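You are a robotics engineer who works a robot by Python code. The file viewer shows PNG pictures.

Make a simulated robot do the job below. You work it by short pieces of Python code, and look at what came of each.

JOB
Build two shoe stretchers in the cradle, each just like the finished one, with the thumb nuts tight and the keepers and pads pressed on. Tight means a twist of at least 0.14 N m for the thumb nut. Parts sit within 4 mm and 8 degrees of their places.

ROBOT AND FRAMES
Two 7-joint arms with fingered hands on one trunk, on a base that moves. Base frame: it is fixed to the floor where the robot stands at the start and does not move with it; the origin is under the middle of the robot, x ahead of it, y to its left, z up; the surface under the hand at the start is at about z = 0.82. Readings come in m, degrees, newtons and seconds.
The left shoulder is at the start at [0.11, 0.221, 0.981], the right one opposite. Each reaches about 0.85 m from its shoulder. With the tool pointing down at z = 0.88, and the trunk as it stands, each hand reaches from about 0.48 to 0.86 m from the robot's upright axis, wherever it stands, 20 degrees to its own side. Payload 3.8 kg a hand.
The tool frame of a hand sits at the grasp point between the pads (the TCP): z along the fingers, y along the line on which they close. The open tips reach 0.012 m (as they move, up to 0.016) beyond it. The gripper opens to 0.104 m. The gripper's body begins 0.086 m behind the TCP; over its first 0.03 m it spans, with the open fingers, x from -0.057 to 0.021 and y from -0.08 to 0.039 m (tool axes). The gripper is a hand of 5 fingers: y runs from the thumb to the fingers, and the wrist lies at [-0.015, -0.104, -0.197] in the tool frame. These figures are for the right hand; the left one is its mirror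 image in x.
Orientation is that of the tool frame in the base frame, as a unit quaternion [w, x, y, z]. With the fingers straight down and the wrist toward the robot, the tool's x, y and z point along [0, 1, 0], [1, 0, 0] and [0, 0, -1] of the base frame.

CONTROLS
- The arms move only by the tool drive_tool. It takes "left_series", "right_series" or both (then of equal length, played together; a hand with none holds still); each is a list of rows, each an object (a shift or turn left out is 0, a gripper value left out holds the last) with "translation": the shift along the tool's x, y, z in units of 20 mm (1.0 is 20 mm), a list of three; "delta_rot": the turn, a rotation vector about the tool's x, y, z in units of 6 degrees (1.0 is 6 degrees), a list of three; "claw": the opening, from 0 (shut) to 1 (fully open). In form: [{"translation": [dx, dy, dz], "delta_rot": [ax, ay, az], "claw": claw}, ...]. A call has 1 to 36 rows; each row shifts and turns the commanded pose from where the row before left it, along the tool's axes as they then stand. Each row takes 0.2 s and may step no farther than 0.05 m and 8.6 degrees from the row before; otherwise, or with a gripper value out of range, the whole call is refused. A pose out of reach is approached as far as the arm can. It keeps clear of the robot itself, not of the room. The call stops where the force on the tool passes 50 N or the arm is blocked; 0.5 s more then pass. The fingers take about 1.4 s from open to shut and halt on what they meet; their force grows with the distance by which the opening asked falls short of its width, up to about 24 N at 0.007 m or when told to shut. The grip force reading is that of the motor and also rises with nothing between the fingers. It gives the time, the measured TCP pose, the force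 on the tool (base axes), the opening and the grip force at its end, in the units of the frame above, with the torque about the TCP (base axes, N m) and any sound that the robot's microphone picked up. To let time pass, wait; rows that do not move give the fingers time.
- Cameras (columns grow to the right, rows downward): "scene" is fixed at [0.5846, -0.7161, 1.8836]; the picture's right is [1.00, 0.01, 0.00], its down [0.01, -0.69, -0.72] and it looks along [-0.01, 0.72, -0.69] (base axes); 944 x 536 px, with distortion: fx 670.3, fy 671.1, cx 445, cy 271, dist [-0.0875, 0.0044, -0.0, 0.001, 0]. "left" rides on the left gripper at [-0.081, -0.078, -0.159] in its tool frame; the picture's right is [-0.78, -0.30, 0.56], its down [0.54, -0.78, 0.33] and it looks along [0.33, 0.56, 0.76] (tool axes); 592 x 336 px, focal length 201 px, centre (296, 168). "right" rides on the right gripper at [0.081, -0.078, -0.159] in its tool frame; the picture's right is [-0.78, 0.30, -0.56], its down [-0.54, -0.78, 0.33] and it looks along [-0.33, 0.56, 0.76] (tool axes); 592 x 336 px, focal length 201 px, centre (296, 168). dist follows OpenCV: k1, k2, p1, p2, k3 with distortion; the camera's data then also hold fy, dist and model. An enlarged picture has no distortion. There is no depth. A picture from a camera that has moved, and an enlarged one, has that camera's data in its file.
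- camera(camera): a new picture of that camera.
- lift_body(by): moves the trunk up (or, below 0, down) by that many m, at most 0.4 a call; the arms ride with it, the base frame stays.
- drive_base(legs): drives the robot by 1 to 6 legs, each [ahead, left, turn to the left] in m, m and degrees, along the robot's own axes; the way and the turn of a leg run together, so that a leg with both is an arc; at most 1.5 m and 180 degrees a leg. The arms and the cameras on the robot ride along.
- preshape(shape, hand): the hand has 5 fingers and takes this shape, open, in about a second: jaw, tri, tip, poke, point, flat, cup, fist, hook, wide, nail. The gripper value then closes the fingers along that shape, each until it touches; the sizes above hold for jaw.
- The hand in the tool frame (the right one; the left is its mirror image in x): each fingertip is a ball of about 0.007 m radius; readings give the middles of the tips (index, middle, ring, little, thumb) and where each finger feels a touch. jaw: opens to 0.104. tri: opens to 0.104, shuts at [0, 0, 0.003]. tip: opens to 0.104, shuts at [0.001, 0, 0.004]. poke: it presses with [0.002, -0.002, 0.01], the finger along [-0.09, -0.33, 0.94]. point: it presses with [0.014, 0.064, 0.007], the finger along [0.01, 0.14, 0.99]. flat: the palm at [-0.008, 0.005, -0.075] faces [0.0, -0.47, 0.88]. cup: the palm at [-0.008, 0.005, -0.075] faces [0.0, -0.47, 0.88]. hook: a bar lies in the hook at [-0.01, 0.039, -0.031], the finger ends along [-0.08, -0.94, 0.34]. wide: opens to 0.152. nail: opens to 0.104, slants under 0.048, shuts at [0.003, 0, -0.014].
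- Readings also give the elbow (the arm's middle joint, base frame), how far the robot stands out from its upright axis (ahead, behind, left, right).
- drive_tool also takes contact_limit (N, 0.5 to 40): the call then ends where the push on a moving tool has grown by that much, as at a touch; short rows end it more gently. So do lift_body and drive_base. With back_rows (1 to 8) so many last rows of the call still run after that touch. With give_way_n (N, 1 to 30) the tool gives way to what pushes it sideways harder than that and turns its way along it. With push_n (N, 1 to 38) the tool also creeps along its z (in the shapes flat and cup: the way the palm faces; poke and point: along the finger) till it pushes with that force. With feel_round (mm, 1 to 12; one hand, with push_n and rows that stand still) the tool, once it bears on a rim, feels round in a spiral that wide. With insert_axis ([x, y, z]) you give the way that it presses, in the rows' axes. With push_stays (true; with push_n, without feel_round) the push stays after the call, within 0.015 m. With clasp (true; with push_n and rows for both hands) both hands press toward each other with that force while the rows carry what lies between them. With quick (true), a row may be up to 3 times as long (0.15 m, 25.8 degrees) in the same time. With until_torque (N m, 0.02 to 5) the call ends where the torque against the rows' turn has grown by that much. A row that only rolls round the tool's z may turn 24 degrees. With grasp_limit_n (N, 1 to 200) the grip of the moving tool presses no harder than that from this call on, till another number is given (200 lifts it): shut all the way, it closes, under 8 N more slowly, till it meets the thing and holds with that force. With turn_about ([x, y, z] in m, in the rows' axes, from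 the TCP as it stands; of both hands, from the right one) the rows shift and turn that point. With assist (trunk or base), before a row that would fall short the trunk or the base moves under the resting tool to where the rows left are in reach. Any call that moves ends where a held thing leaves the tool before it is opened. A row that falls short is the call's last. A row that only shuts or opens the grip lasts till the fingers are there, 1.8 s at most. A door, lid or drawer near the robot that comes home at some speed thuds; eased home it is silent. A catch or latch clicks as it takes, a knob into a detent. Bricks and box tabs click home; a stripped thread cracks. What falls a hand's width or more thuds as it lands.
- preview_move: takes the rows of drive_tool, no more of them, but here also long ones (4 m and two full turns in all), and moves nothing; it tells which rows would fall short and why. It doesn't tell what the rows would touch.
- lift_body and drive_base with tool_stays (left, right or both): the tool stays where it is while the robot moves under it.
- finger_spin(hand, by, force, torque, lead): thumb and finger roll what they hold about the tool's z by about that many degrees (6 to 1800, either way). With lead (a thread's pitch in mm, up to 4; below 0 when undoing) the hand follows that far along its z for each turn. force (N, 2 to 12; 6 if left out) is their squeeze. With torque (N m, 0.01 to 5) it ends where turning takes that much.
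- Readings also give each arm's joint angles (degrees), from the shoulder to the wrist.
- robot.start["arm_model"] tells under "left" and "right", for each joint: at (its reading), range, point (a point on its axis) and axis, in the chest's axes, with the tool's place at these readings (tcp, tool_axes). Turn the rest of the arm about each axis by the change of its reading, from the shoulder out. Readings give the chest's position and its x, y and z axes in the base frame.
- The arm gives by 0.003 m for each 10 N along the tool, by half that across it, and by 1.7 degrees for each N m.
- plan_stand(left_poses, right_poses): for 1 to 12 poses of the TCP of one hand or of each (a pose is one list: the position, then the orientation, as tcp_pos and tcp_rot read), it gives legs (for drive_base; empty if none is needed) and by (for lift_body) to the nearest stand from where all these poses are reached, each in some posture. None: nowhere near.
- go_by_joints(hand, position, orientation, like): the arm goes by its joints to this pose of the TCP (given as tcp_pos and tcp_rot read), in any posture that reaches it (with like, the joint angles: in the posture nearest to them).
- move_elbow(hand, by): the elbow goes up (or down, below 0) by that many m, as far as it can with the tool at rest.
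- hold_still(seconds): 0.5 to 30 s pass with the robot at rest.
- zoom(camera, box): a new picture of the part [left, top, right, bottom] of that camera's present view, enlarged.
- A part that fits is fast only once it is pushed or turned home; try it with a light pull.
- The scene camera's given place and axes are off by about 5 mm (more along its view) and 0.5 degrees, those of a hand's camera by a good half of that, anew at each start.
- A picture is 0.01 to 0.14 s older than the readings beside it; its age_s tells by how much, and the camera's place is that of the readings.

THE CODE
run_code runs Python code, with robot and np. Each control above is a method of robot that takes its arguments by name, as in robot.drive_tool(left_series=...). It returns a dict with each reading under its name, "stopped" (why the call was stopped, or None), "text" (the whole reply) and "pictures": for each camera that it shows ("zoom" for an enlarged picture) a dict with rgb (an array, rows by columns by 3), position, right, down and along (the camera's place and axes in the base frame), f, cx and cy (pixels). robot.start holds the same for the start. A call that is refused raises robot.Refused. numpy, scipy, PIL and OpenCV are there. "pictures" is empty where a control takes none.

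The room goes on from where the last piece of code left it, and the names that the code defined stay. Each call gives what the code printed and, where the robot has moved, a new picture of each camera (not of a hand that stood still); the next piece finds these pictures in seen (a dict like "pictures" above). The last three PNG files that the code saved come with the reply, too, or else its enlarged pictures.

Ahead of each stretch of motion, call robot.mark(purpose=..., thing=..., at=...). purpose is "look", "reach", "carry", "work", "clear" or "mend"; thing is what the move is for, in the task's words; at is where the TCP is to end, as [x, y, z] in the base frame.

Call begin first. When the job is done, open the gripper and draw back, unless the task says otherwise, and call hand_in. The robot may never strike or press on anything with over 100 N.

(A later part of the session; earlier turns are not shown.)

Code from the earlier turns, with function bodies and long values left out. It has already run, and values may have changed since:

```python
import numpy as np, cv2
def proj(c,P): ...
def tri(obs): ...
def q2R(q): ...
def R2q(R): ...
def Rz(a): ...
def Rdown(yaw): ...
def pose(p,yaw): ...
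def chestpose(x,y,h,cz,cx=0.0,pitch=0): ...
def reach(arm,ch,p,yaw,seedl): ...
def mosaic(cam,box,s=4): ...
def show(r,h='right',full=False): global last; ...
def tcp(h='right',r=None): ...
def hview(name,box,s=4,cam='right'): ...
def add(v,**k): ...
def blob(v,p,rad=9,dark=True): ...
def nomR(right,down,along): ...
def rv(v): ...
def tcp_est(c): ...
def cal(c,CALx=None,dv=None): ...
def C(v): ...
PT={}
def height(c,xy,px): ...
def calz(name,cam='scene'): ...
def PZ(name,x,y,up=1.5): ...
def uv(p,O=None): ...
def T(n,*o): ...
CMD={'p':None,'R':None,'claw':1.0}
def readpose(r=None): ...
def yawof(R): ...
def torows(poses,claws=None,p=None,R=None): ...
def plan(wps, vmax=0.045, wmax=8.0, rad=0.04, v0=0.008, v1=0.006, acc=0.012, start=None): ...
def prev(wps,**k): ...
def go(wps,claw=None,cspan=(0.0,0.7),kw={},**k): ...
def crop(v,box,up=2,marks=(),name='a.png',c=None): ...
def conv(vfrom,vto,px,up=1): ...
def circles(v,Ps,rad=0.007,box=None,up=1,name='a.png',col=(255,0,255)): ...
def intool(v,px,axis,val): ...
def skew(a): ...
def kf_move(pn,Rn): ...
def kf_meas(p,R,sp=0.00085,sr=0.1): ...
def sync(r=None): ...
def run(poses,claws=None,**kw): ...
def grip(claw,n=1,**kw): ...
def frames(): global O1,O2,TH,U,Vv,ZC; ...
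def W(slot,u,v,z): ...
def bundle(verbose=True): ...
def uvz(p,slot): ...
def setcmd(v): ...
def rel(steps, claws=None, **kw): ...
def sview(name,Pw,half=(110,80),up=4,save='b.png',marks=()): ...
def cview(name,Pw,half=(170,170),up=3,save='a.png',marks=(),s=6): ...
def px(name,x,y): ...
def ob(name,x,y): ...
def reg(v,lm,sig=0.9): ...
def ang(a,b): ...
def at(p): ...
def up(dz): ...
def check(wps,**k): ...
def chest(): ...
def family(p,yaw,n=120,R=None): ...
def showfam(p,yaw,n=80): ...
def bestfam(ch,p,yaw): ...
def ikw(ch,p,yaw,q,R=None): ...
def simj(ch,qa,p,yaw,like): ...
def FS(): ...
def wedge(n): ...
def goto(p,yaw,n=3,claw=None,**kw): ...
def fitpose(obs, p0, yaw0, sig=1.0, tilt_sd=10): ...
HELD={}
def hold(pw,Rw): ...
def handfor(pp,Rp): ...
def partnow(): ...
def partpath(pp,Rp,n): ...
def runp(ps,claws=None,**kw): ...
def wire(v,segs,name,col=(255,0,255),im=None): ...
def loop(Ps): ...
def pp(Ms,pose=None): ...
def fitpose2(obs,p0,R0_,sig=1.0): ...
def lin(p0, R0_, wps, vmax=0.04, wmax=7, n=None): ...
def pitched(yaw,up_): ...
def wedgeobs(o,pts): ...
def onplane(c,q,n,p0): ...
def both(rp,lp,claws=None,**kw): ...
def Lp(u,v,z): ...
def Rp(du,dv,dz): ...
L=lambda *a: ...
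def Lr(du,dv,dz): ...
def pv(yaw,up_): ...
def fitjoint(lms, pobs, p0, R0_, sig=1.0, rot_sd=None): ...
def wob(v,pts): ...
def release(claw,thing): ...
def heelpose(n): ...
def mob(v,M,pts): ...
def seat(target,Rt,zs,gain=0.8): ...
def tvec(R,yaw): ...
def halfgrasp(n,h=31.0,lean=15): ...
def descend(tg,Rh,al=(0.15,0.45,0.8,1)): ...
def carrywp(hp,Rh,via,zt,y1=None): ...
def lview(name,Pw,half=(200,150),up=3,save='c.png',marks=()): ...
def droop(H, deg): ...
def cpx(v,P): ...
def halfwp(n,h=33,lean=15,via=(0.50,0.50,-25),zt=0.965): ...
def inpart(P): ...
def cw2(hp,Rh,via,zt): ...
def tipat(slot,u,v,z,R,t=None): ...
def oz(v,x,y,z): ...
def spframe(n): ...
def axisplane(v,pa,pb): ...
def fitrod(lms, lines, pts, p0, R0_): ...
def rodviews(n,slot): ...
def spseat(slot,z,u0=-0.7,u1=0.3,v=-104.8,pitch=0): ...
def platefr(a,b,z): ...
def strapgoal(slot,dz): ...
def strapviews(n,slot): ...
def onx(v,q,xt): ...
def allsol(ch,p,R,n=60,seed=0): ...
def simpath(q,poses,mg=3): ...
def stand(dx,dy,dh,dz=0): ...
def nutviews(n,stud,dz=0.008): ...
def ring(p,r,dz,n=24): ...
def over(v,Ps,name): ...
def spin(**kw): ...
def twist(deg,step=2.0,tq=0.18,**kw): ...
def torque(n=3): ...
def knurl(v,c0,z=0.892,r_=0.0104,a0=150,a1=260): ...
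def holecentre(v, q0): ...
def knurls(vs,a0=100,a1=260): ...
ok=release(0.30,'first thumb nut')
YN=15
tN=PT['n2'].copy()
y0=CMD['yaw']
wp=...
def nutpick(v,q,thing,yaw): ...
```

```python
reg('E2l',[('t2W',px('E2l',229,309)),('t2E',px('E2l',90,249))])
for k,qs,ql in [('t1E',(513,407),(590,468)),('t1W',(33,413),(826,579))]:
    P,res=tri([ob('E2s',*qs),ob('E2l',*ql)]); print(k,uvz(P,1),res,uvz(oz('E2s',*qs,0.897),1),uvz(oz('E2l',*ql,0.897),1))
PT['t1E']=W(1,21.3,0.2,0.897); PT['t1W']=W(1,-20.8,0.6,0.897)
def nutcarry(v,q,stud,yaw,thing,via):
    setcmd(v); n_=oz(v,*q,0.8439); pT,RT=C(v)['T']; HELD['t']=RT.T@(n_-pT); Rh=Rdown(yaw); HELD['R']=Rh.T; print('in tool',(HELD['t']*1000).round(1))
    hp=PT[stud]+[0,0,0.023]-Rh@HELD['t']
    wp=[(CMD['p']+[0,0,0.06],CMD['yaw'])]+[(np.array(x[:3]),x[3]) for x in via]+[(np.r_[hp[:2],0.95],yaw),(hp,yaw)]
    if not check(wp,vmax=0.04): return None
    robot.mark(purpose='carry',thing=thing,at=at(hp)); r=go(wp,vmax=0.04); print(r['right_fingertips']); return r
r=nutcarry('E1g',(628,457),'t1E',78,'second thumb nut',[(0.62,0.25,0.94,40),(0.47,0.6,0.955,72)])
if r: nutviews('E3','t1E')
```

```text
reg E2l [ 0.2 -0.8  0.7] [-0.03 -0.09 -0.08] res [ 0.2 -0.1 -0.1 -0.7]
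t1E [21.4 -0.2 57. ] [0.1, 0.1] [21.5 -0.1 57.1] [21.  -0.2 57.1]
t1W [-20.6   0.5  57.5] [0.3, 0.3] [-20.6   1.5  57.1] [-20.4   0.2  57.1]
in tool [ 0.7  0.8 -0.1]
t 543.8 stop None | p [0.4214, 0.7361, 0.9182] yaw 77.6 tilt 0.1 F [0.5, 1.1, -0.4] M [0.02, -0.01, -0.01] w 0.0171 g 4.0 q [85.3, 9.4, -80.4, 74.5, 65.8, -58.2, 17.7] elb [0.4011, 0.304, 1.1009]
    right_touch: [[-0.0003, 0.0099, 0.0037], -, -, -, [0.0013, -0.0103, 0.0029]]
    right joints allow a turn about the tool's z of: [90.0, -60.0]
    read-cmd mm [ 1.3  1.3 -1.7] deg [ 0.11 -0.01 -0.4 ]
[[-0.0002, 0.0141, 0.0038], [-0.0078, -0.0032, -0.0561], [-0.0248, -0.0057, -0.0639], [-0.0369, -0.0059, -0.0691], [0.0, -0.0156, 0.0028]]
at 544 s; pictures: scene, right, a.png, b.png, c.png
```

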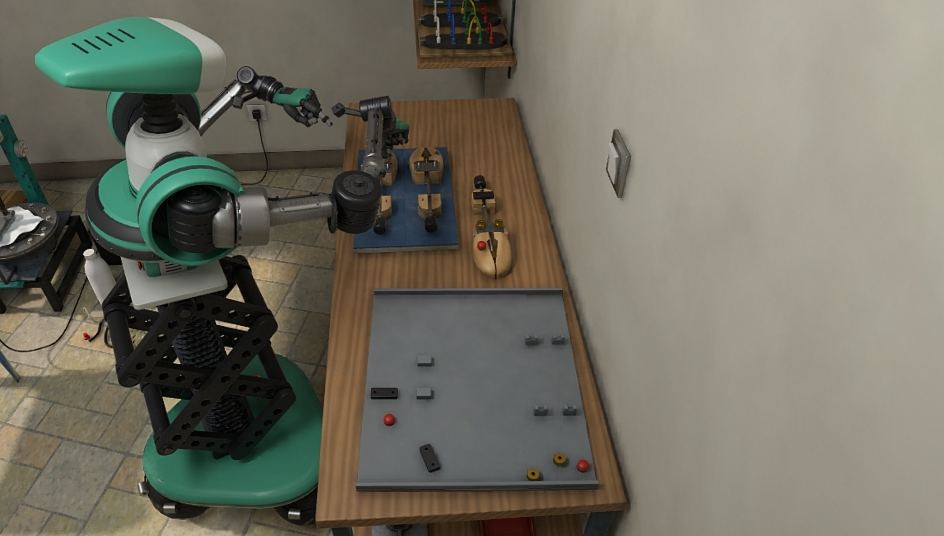

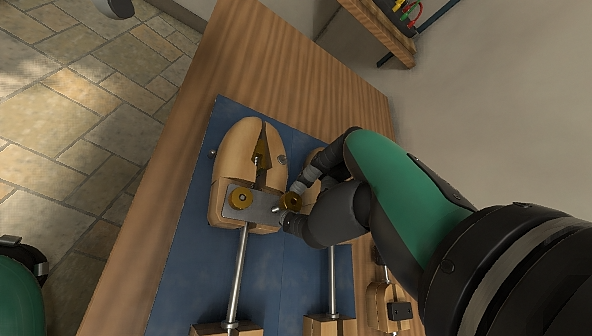

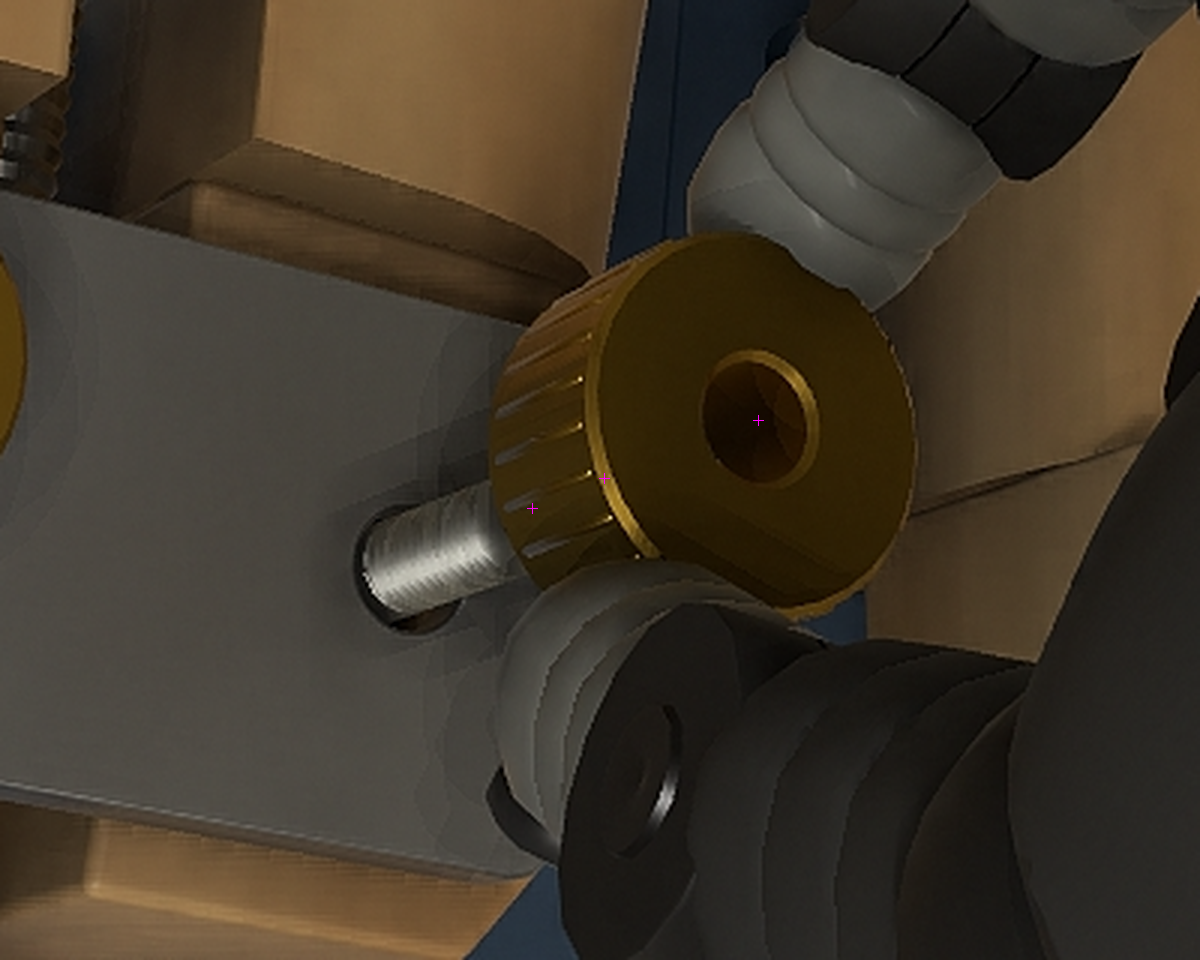

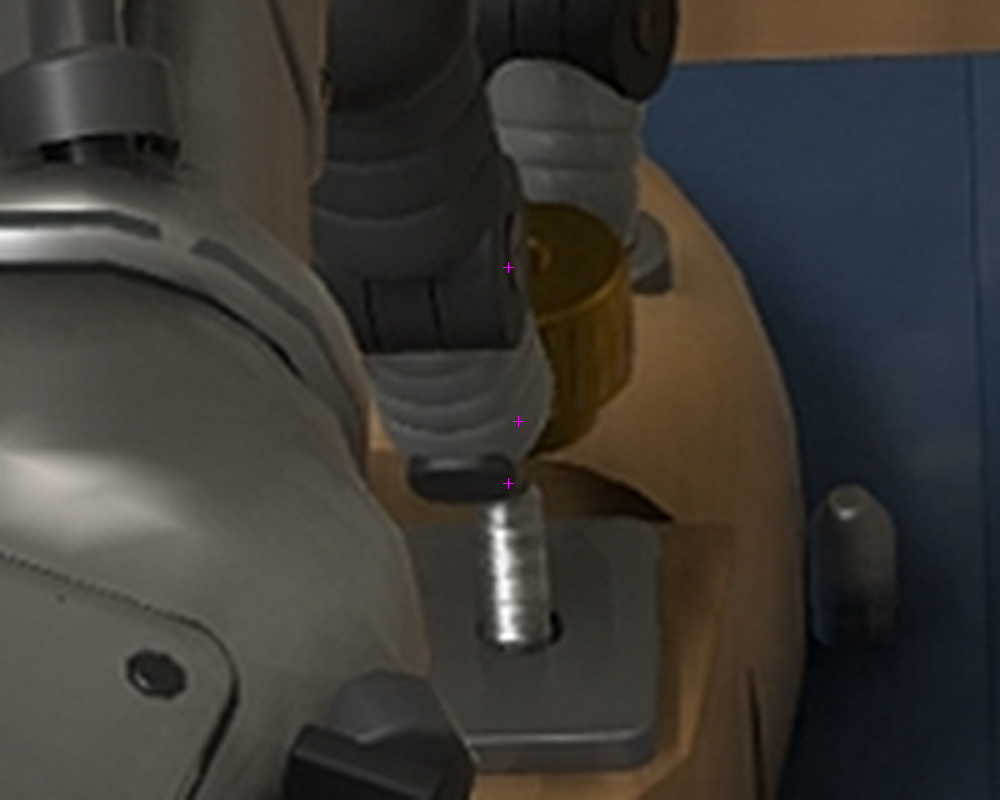

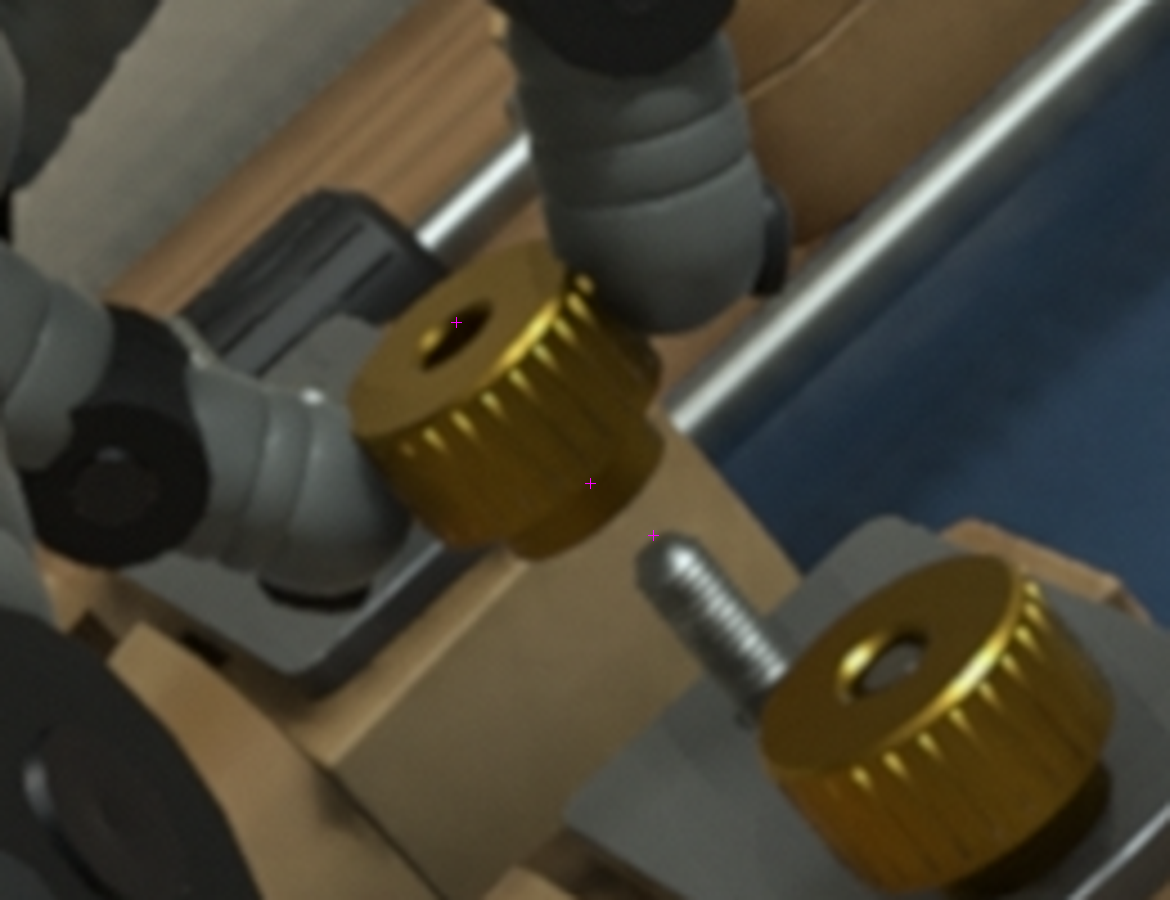

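```python
PT['t1E']=W(1,21.3,-0.1,0.897)
p0,R0_=partnow(); bs=lambda k:np.r_[PT[k][:2],ZC+0.042]
lms=[('E3',bs('t1E'),(405,565)),('E3l','t1E',(657,552)),('E3l','t1W',(889,665))]
pobs=[('E3',(0,0,0),(760,417)),('E3s',(0,0,0),(513,262)),('E3l',(0,0,0),(455,336))]
p,R=fitjoint(lms,pobs,p0,R0_,rot_sd=1); print(uvz(p,1),uvz(PT['t1E'],1))
Ps=ring(p,10.4,-0.5)+ring(p,10.4,-11.5)+ring(p,7.2,-16)+ring(PT['t1E'],3,-15,10)
over('E3',Ps,'a.png'); over('E3l',Ps,'c.png')
```

```text
res [0.6 0.8 1.  0.4 0.7 0.9] sd [0.3 0.2 0.3] [1. 1. 1.] dv [array([0.1, 0.2, 0.1]), array([ 0.1, -0.7,  0.7])] rot [ 0.1 -0.  -4.5]
[22.7  1.4 79.1] [21.3 -0.1 57.1]
at 544 s; pictures: a.png, c.png
```

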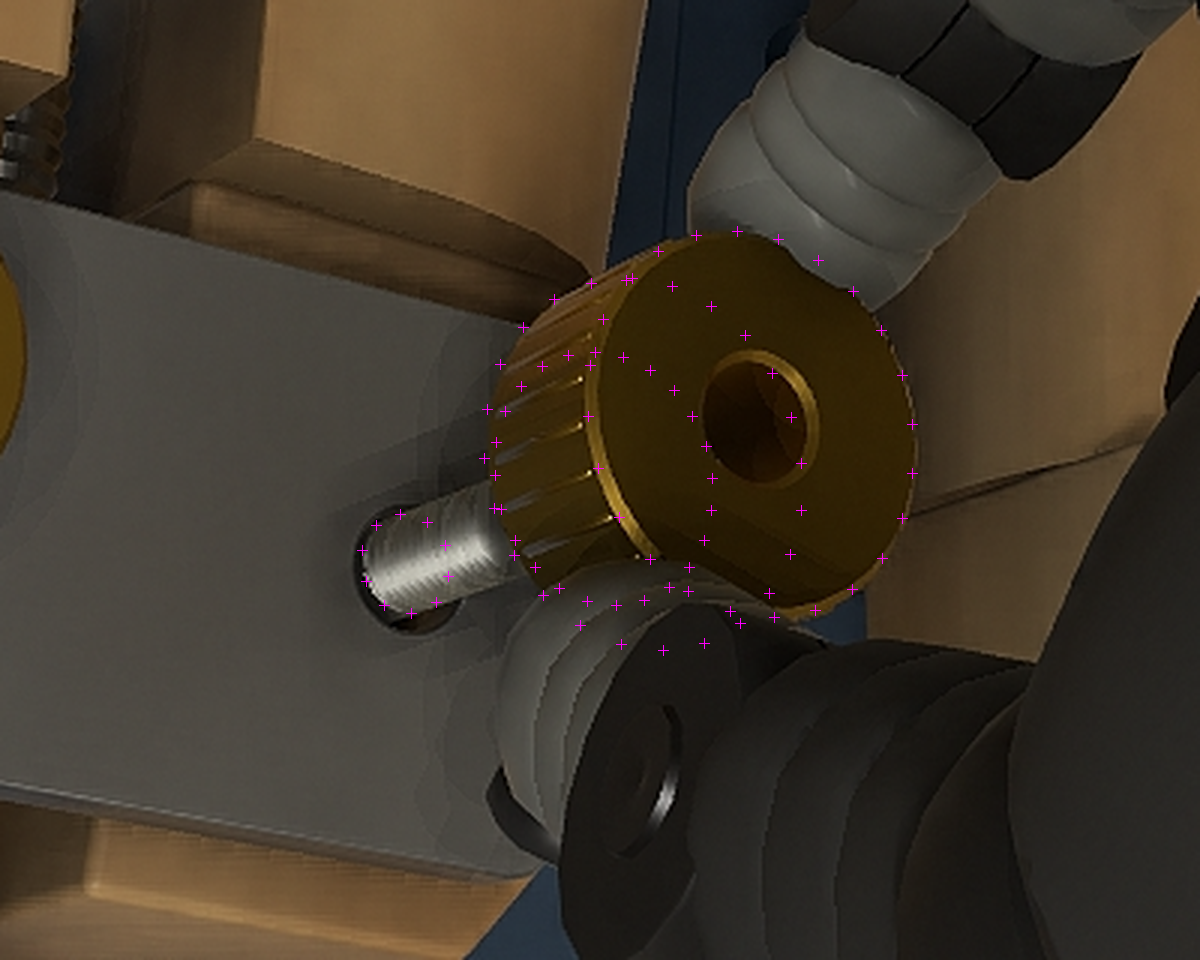

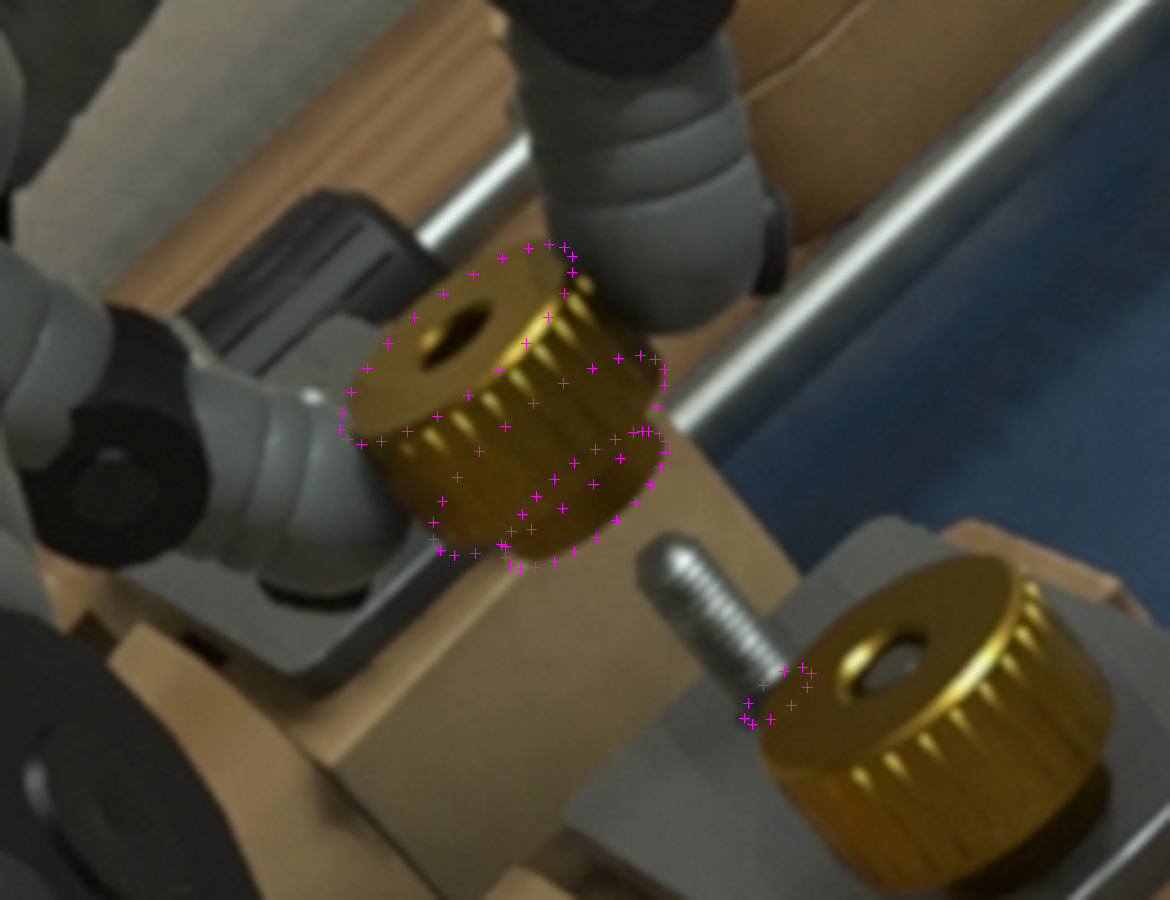

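```python
def nutlower(v,p,stud,slot):
    setcmd(v); hold(p,np.eye(3)); d=uvz(PT[stud],slot)-uvz(p,slot); zt=uvz(p,slot)[2]; z1=zt-74.5
    zs=[0.35*z1,0.75*z1]+[zt-z for z in (73,70.5,68,65.5,63.5,62.3,61.2,60.2,59.2)]
    st=[(d[0]*min(1,0.7+0.3*i),d[1]*min(1,0.7+0.3*i),-z) for i,z in enumerate(zs)]
    r=rel(st,contact_limit=2.5); print('nut top',uvz(partnow()[0],slot)); return r
r=nutlower('E3',p,'t1E',1); nutviews('E4','t1E')
```

```text
t 546.3 stop None | p [0.4216, 0.7345, 0.9006] yaw 77.6 tilt 0.2 F [-0.4, -0.1, 2.3] M [0.0, 0.0, -0.02] w 0.0172 g 3.5 q [83.6, 9.7, -81.1, 74.6, 64.2, -56.6, 18.0] elb [0.3995, 0.3013, 1.0937]
    right_touch: [[-0.0006, 0.0096, 0.0039], -, -, -, [0.0011, -0.0096, 0.0022]]
    right joints allow a turn about the tool's z of: [90.0, -60.0]
    read-cmd mm [ 1.3 -0.3  1.6] deg [ 0.1   0.02 -0.01]
nut top [21.6 -0.2 59.6]
at 546 s; pictures: scene, right, a.png, b.png, c.png
```

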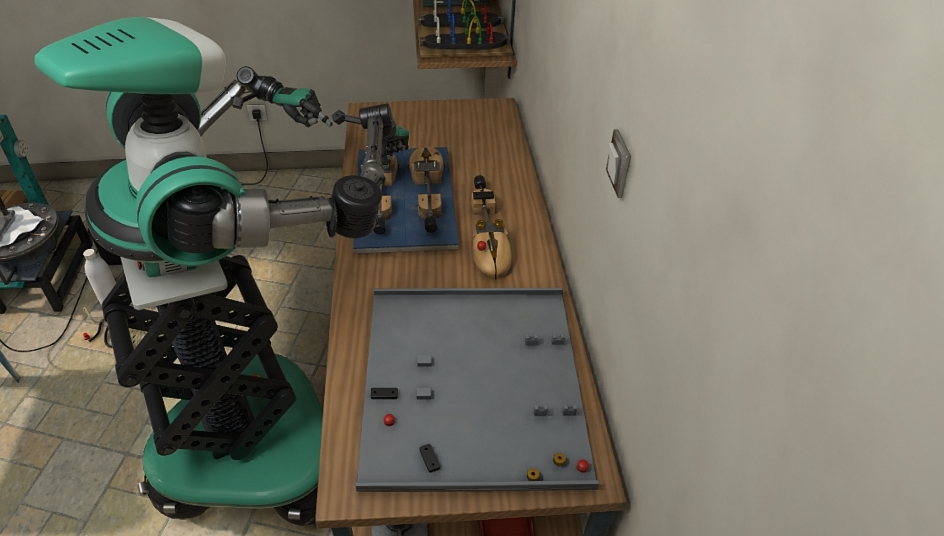

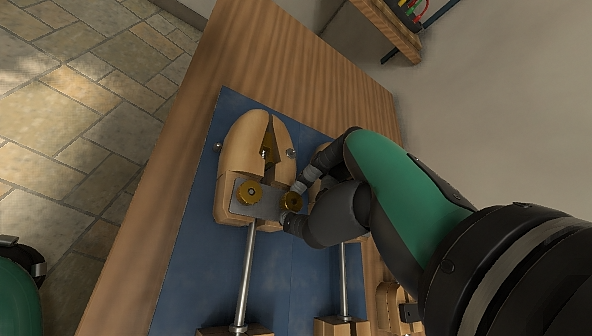

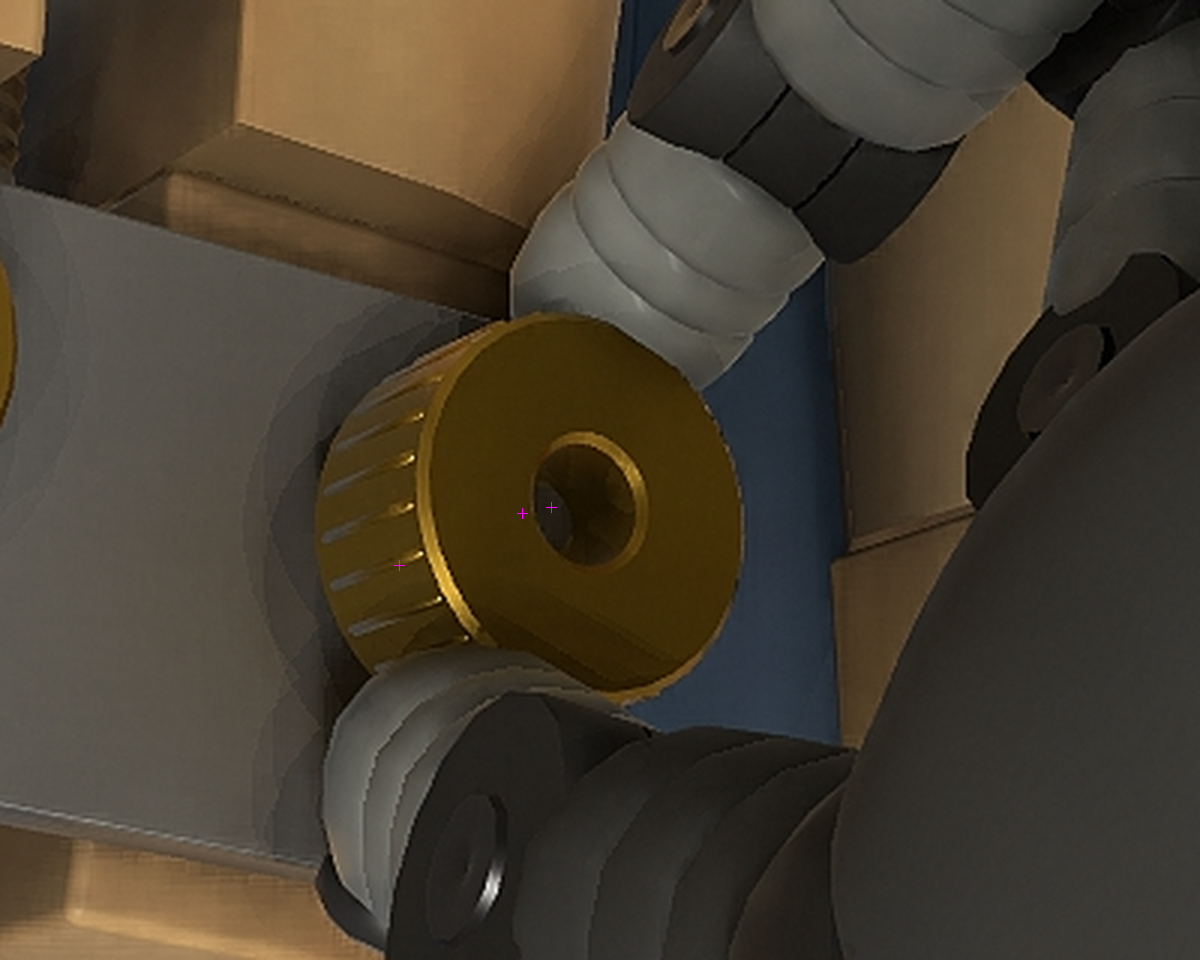

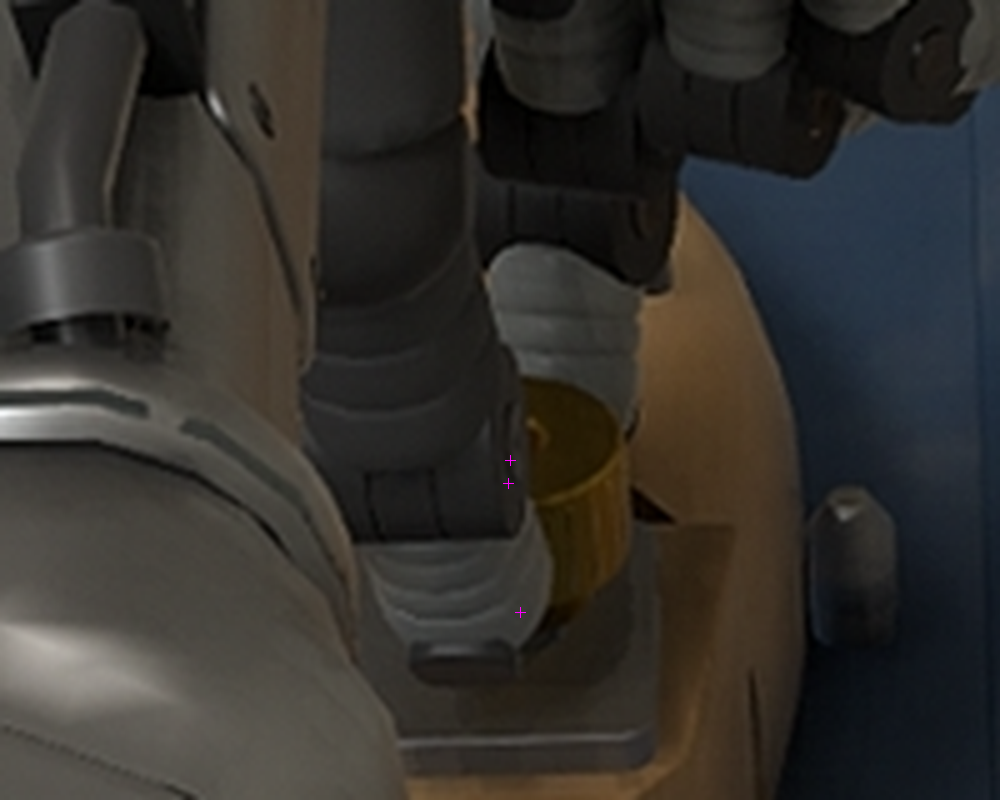

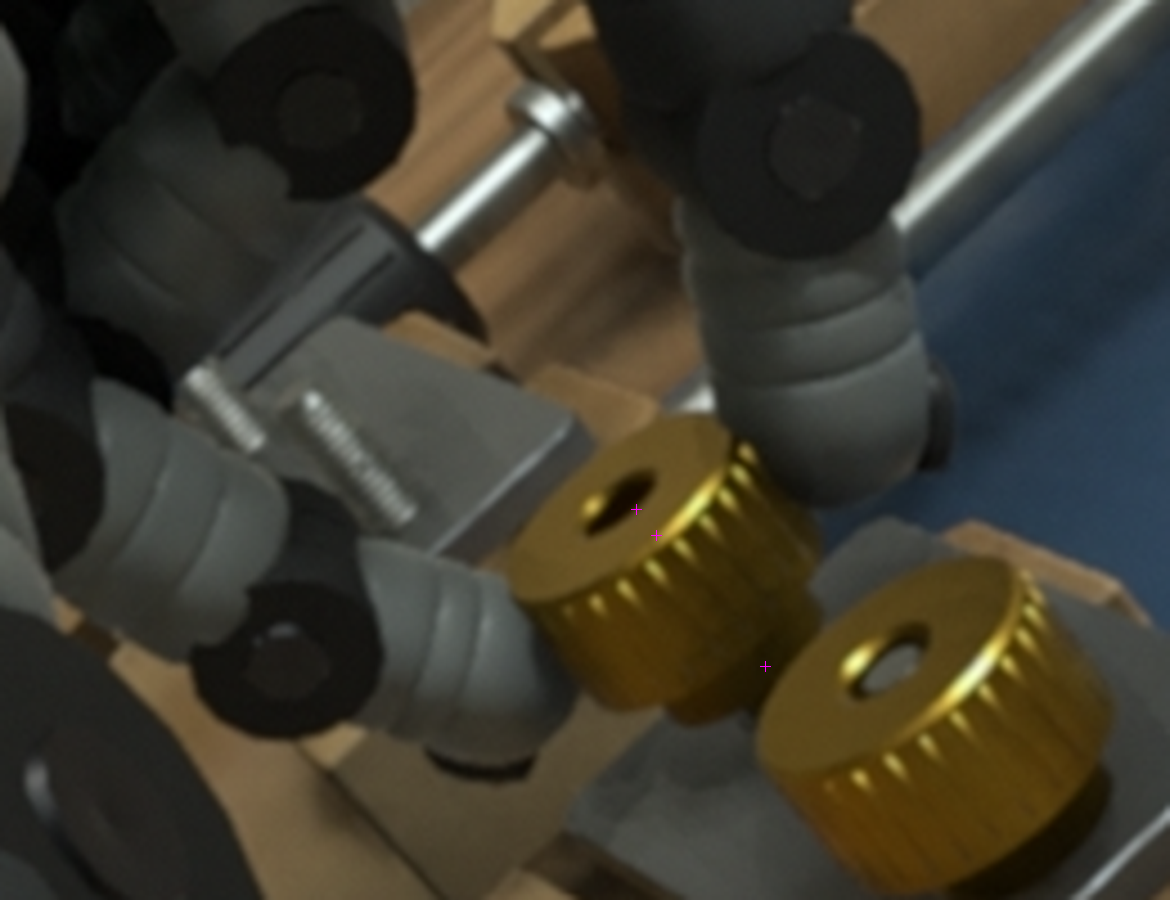

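```python
robot.mark(purpose='work',thing='second thumb nut',at=at(CMD['p']-[0,0,0.004]))
r=spin(by=1400,force=8,lead=1.25)
nutviews('E5','t1E')
```

```text
t 627.2 stop None | p [0.4251, 0.7315, 0.892] yaw 61.6 tilt 0.8 F [-0.3, -0.1, 0.0] M [0.01, -0.05, -0.01] w 0.0215 g 0.0 q [66.2, 4.2, -61.0, 78.4, 35.3, -72.0, 28.6] elb [0.3655, 0.3101, 1.0179]
    left_mean force: [0.02, 0.05, 0.11]
    right_mean force: [3.69, -2.37, 1.29]
    fingers rolled: 1319.0
    strokes: 30
   tips [-0.0004, 0.0186, 0.0039] [-0.0003, -0.0192, 0.0028]
at 627 s; pictures: scene, right, a.png, b.png, c.png
```

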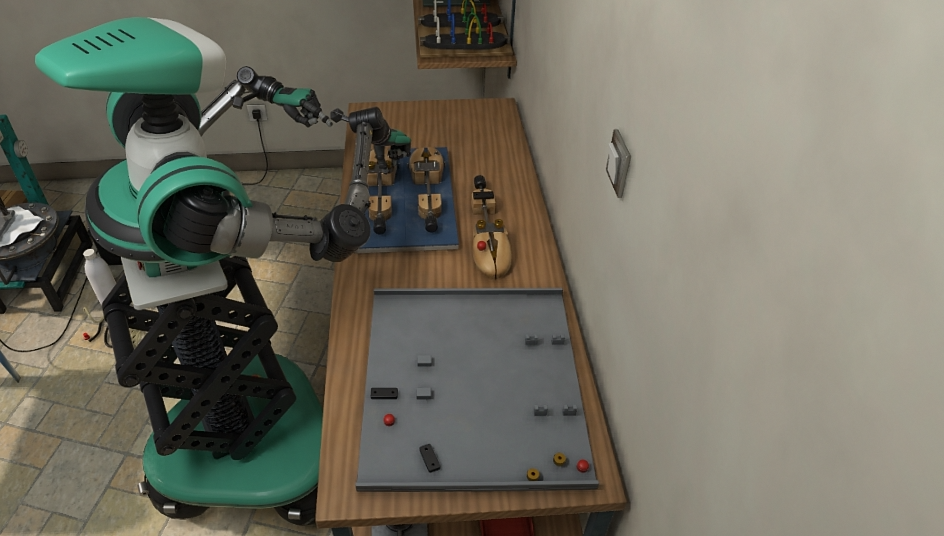

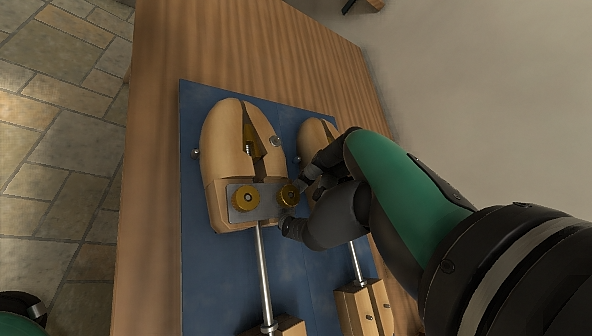

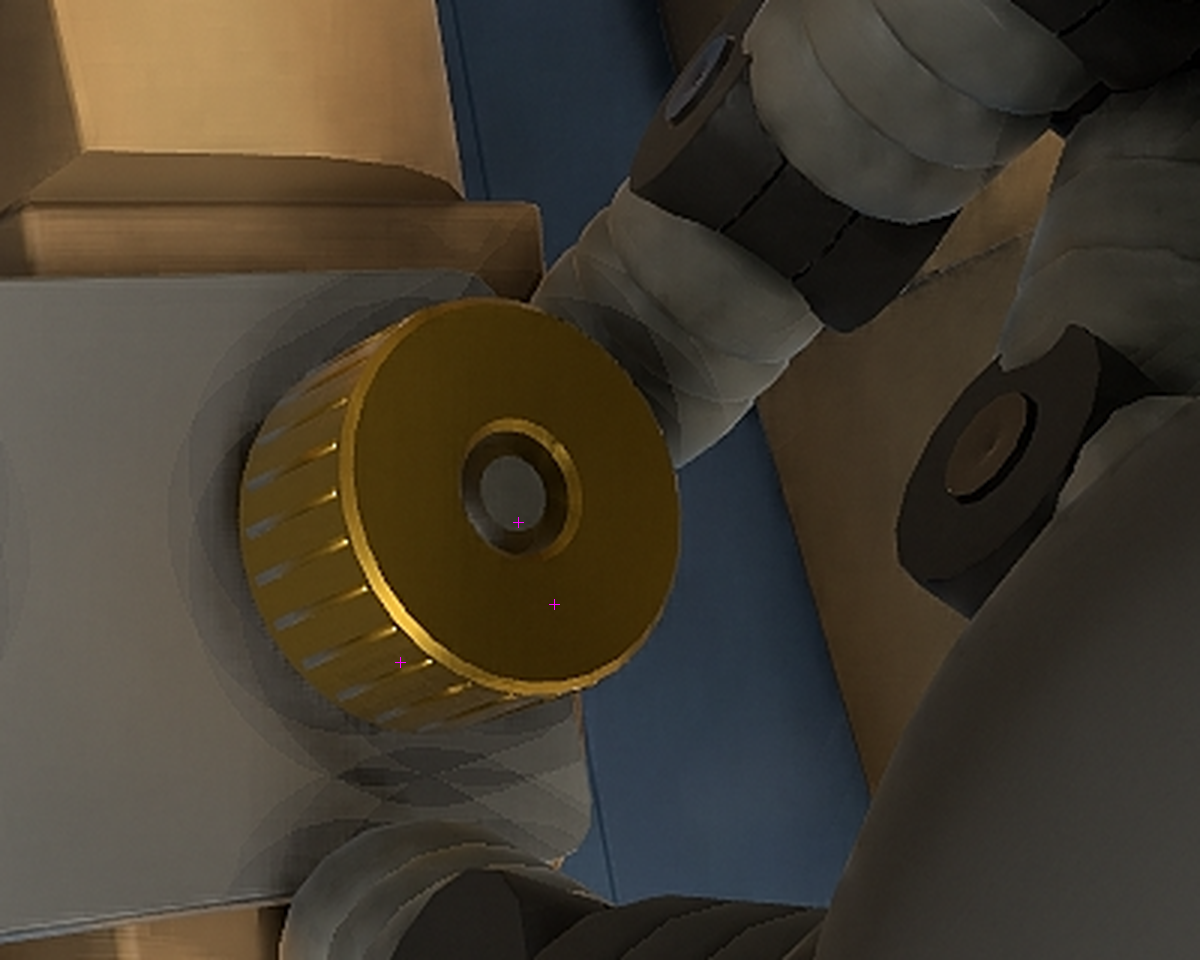

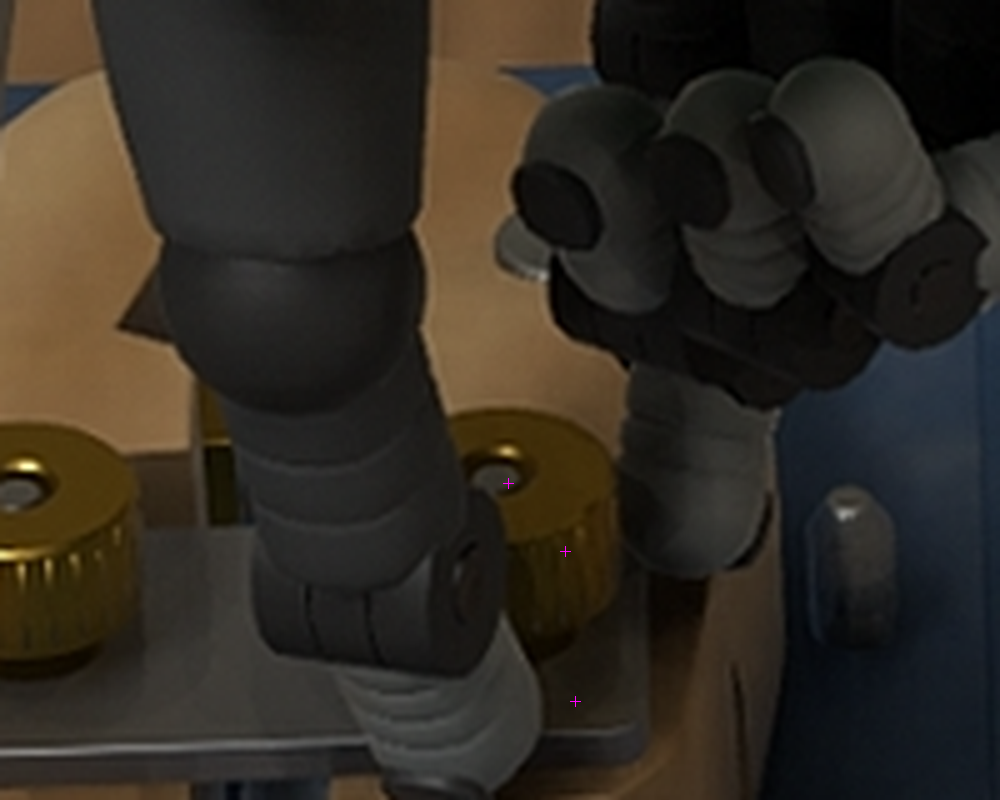

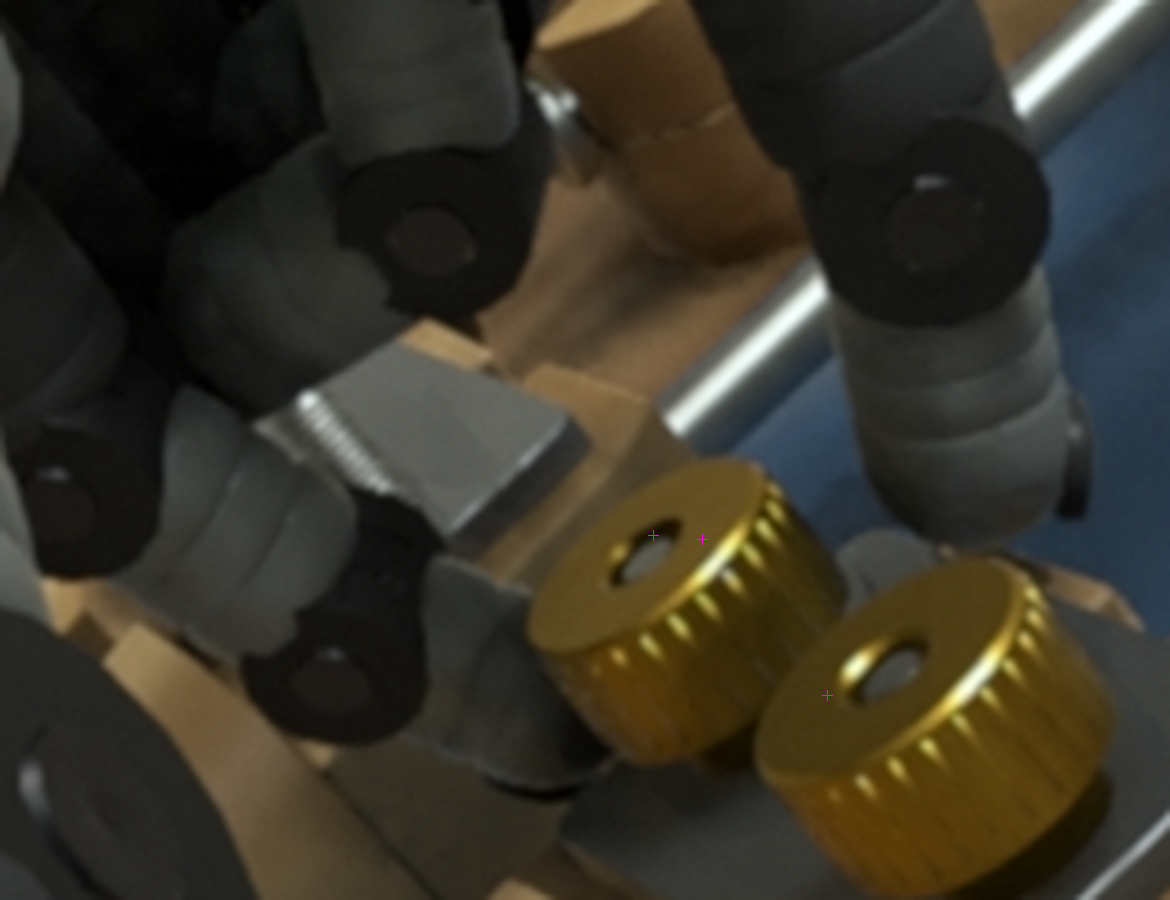

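```python
def regrip(v,q,yaw,thing,z=0.8968):
    setcmd(v); CMD['yaw']=yawof(CMD['R']); n_=oz(v,*q,0.897); Rn=Rdown(yaw); tg=n_-Rn@np.array([0.0002,-0.0006,0]); tg[2]=z; print('nut',n_.round(4),'shift',((tg-CMD['p'])*1000).round(1))
    robot.mark(purpose='work',thing=thing,at=at(tg))
    p0,R0_=CMD['p'].copy(),CMD['R'].copy(); w=cv2.Rodrigues(Rn@R0_.T)[0].ravel(); n=max(4,int(np.degrees(np.linalg.norm(w))/6)+2)
    ps=[]
    for i in range(n):
        a=min(1,i/(n-1)); s=a*a*(3-2*a); pz=p0[2]+(tg[2]-p0[2])*min(1,(i+1)/2); ps.append((np.r_[(p0+(tg-p0)*s)[:2],pz],rv(w*s)@R0_))
    r=runp(ps,[0.29]*n); return r
r=regrip('E5',(514,492),76,'second thumb nut')
cview('E6',PT['t1E'],(200,160),3,'a.png',marks=[PT['t1E']])
```

```text
nut [0.4195 0.737  0.897 ] shift [-5.5  6.4  4.3]
t 628.4 stop None | p [0.4204, 0.7374, 0.8968] yaw 76.2 tilt 0.2 F [0.0, -0.6, -0.6] M [0.03, 0.01, 0.0] w 0.0259 g 0.1 q [67.9, 3.6, -59.7, 74.3, 46.0, -68.6, 10.5] elb [0.3649, 0.3099, 1.0229]
    right joints allow a turn about the tool's z of: [90.0, -60.0]
    read-cmd mm [ 0.5 -0.1  0. ] deg [ 0.1  -0.13  0.22]
at 628 s; pictures: scene, right, a.png
```

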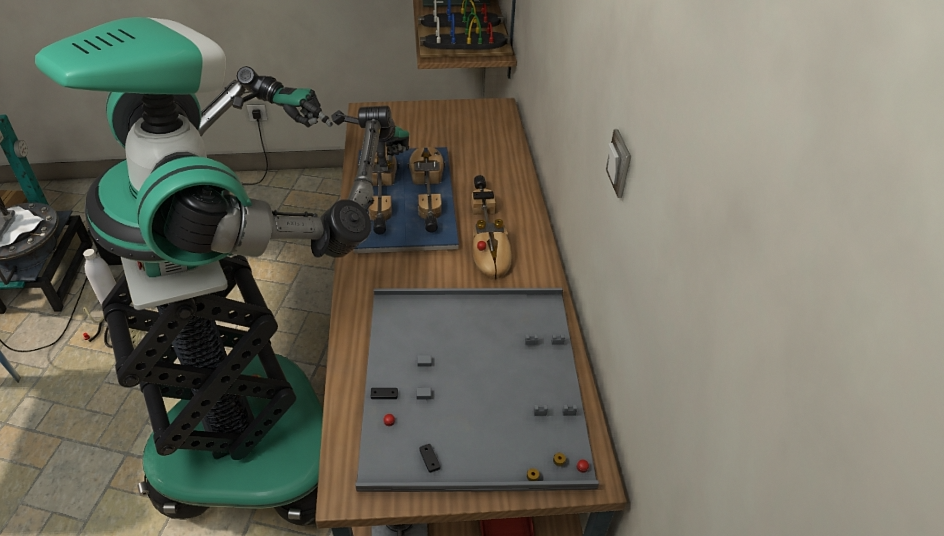

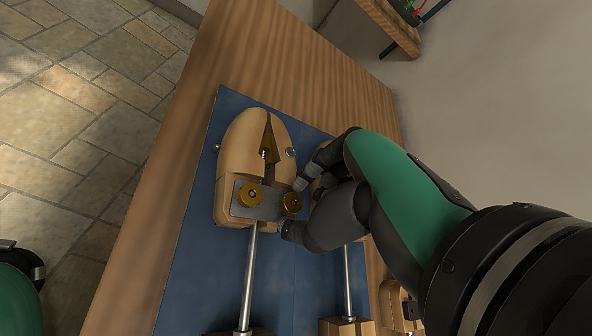

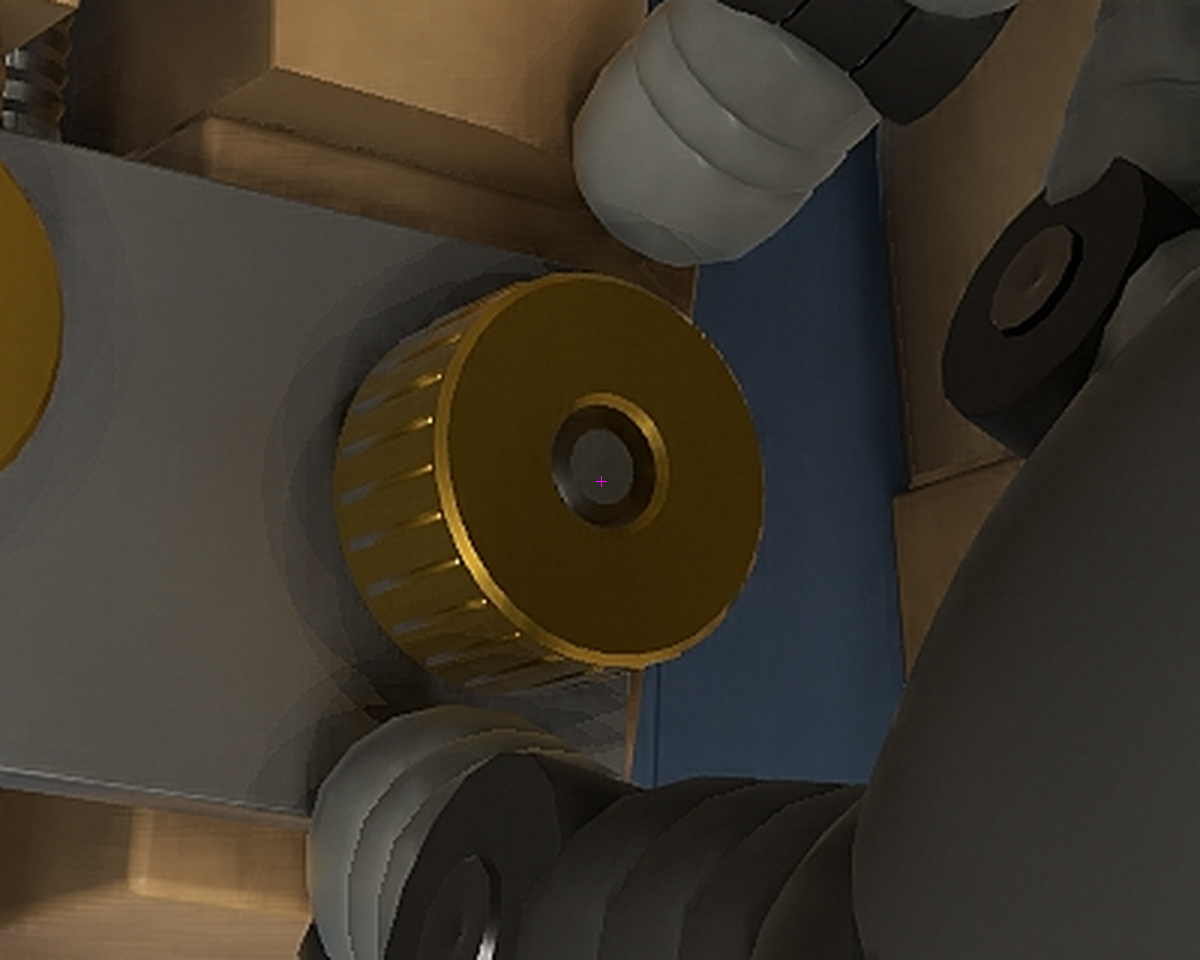

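```python
r=grip(0,2,grasp_limit_n=200)
cview('E7',PT['t1E'],(200,160),3,'a.png',marks=[PT['t1E']])
r=twist(46,step=2.0,tq=0.19); torque(2)
cview('E8',PT['t1E'],(200,160),3,'b.png',marks=[PT['t1E']]); knurls(['E7','E8'])
```

```text
t 629.9 stop None | p [0.422, 0.7374, 0.8959] yaw 76.0 tilt 0.3 F [3.1, -0.7, -0.8] M [0.05, 0.01, -0.01] w 0.0111 g 24.1 q [67.9, 3.7, -59.6, 74.3, 45.8, -68.5, 10.6] elb [0.3668, 0.3126, 1.0254]
    left_mean force: [0.01, -0.14, -0.1]
    right_mean force: [1.23, 0.01, 0.04]
    right_touch: [[0.0018, 0.008, 0.0046], -, -, -, [-0.0004, -0.0107, 0.0025]]
    right joints allow a turn about the tool's z of: [90.0, -60.0]
    tips [0.0014, 0.0121, 0.0042] [-0.0028, -0.0149, 0.0025]
t 633.9 stop stopped in row 12 (right hand): the torque grew by the amount asked; the commanded pose is now the measured one | p [0.4299, 0.7277, 0.8947] yaw 54.7 tilt 0.5 F [7.8, -14.0, 0.9] M [0.03, 0.07, 0.14] w 0.0096 g 24.3 q [66.5, 2.2, -61.0, 77.6, 30.5, -76.1, 35.3] elb [0.358, 0.3185, 1.0166]
    right_touch: [-, -, -, -, [0.0077, -0.0051, -0.0001]]
    right joints allow a turn about the tool's z of: [70.0, -80.0]
    stopped in row 12 (right hand): the torque grew by the amount asked; the commanded pose is now the measured one
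   tips [0.0028, -0.0026, -0.0007] [0.0077, -0.0092, 0.0002]
Mz [0.05, -0.02] mean [0.01  0.005 0.015] F [  9.6 -12.    3.3] g 24.3
E7 [0.4185 0.736  0.897 ]
E8 [0.4244 0.7384 0.897 ]
at 635 s; pictures: scene, right, b.png, a.png
```

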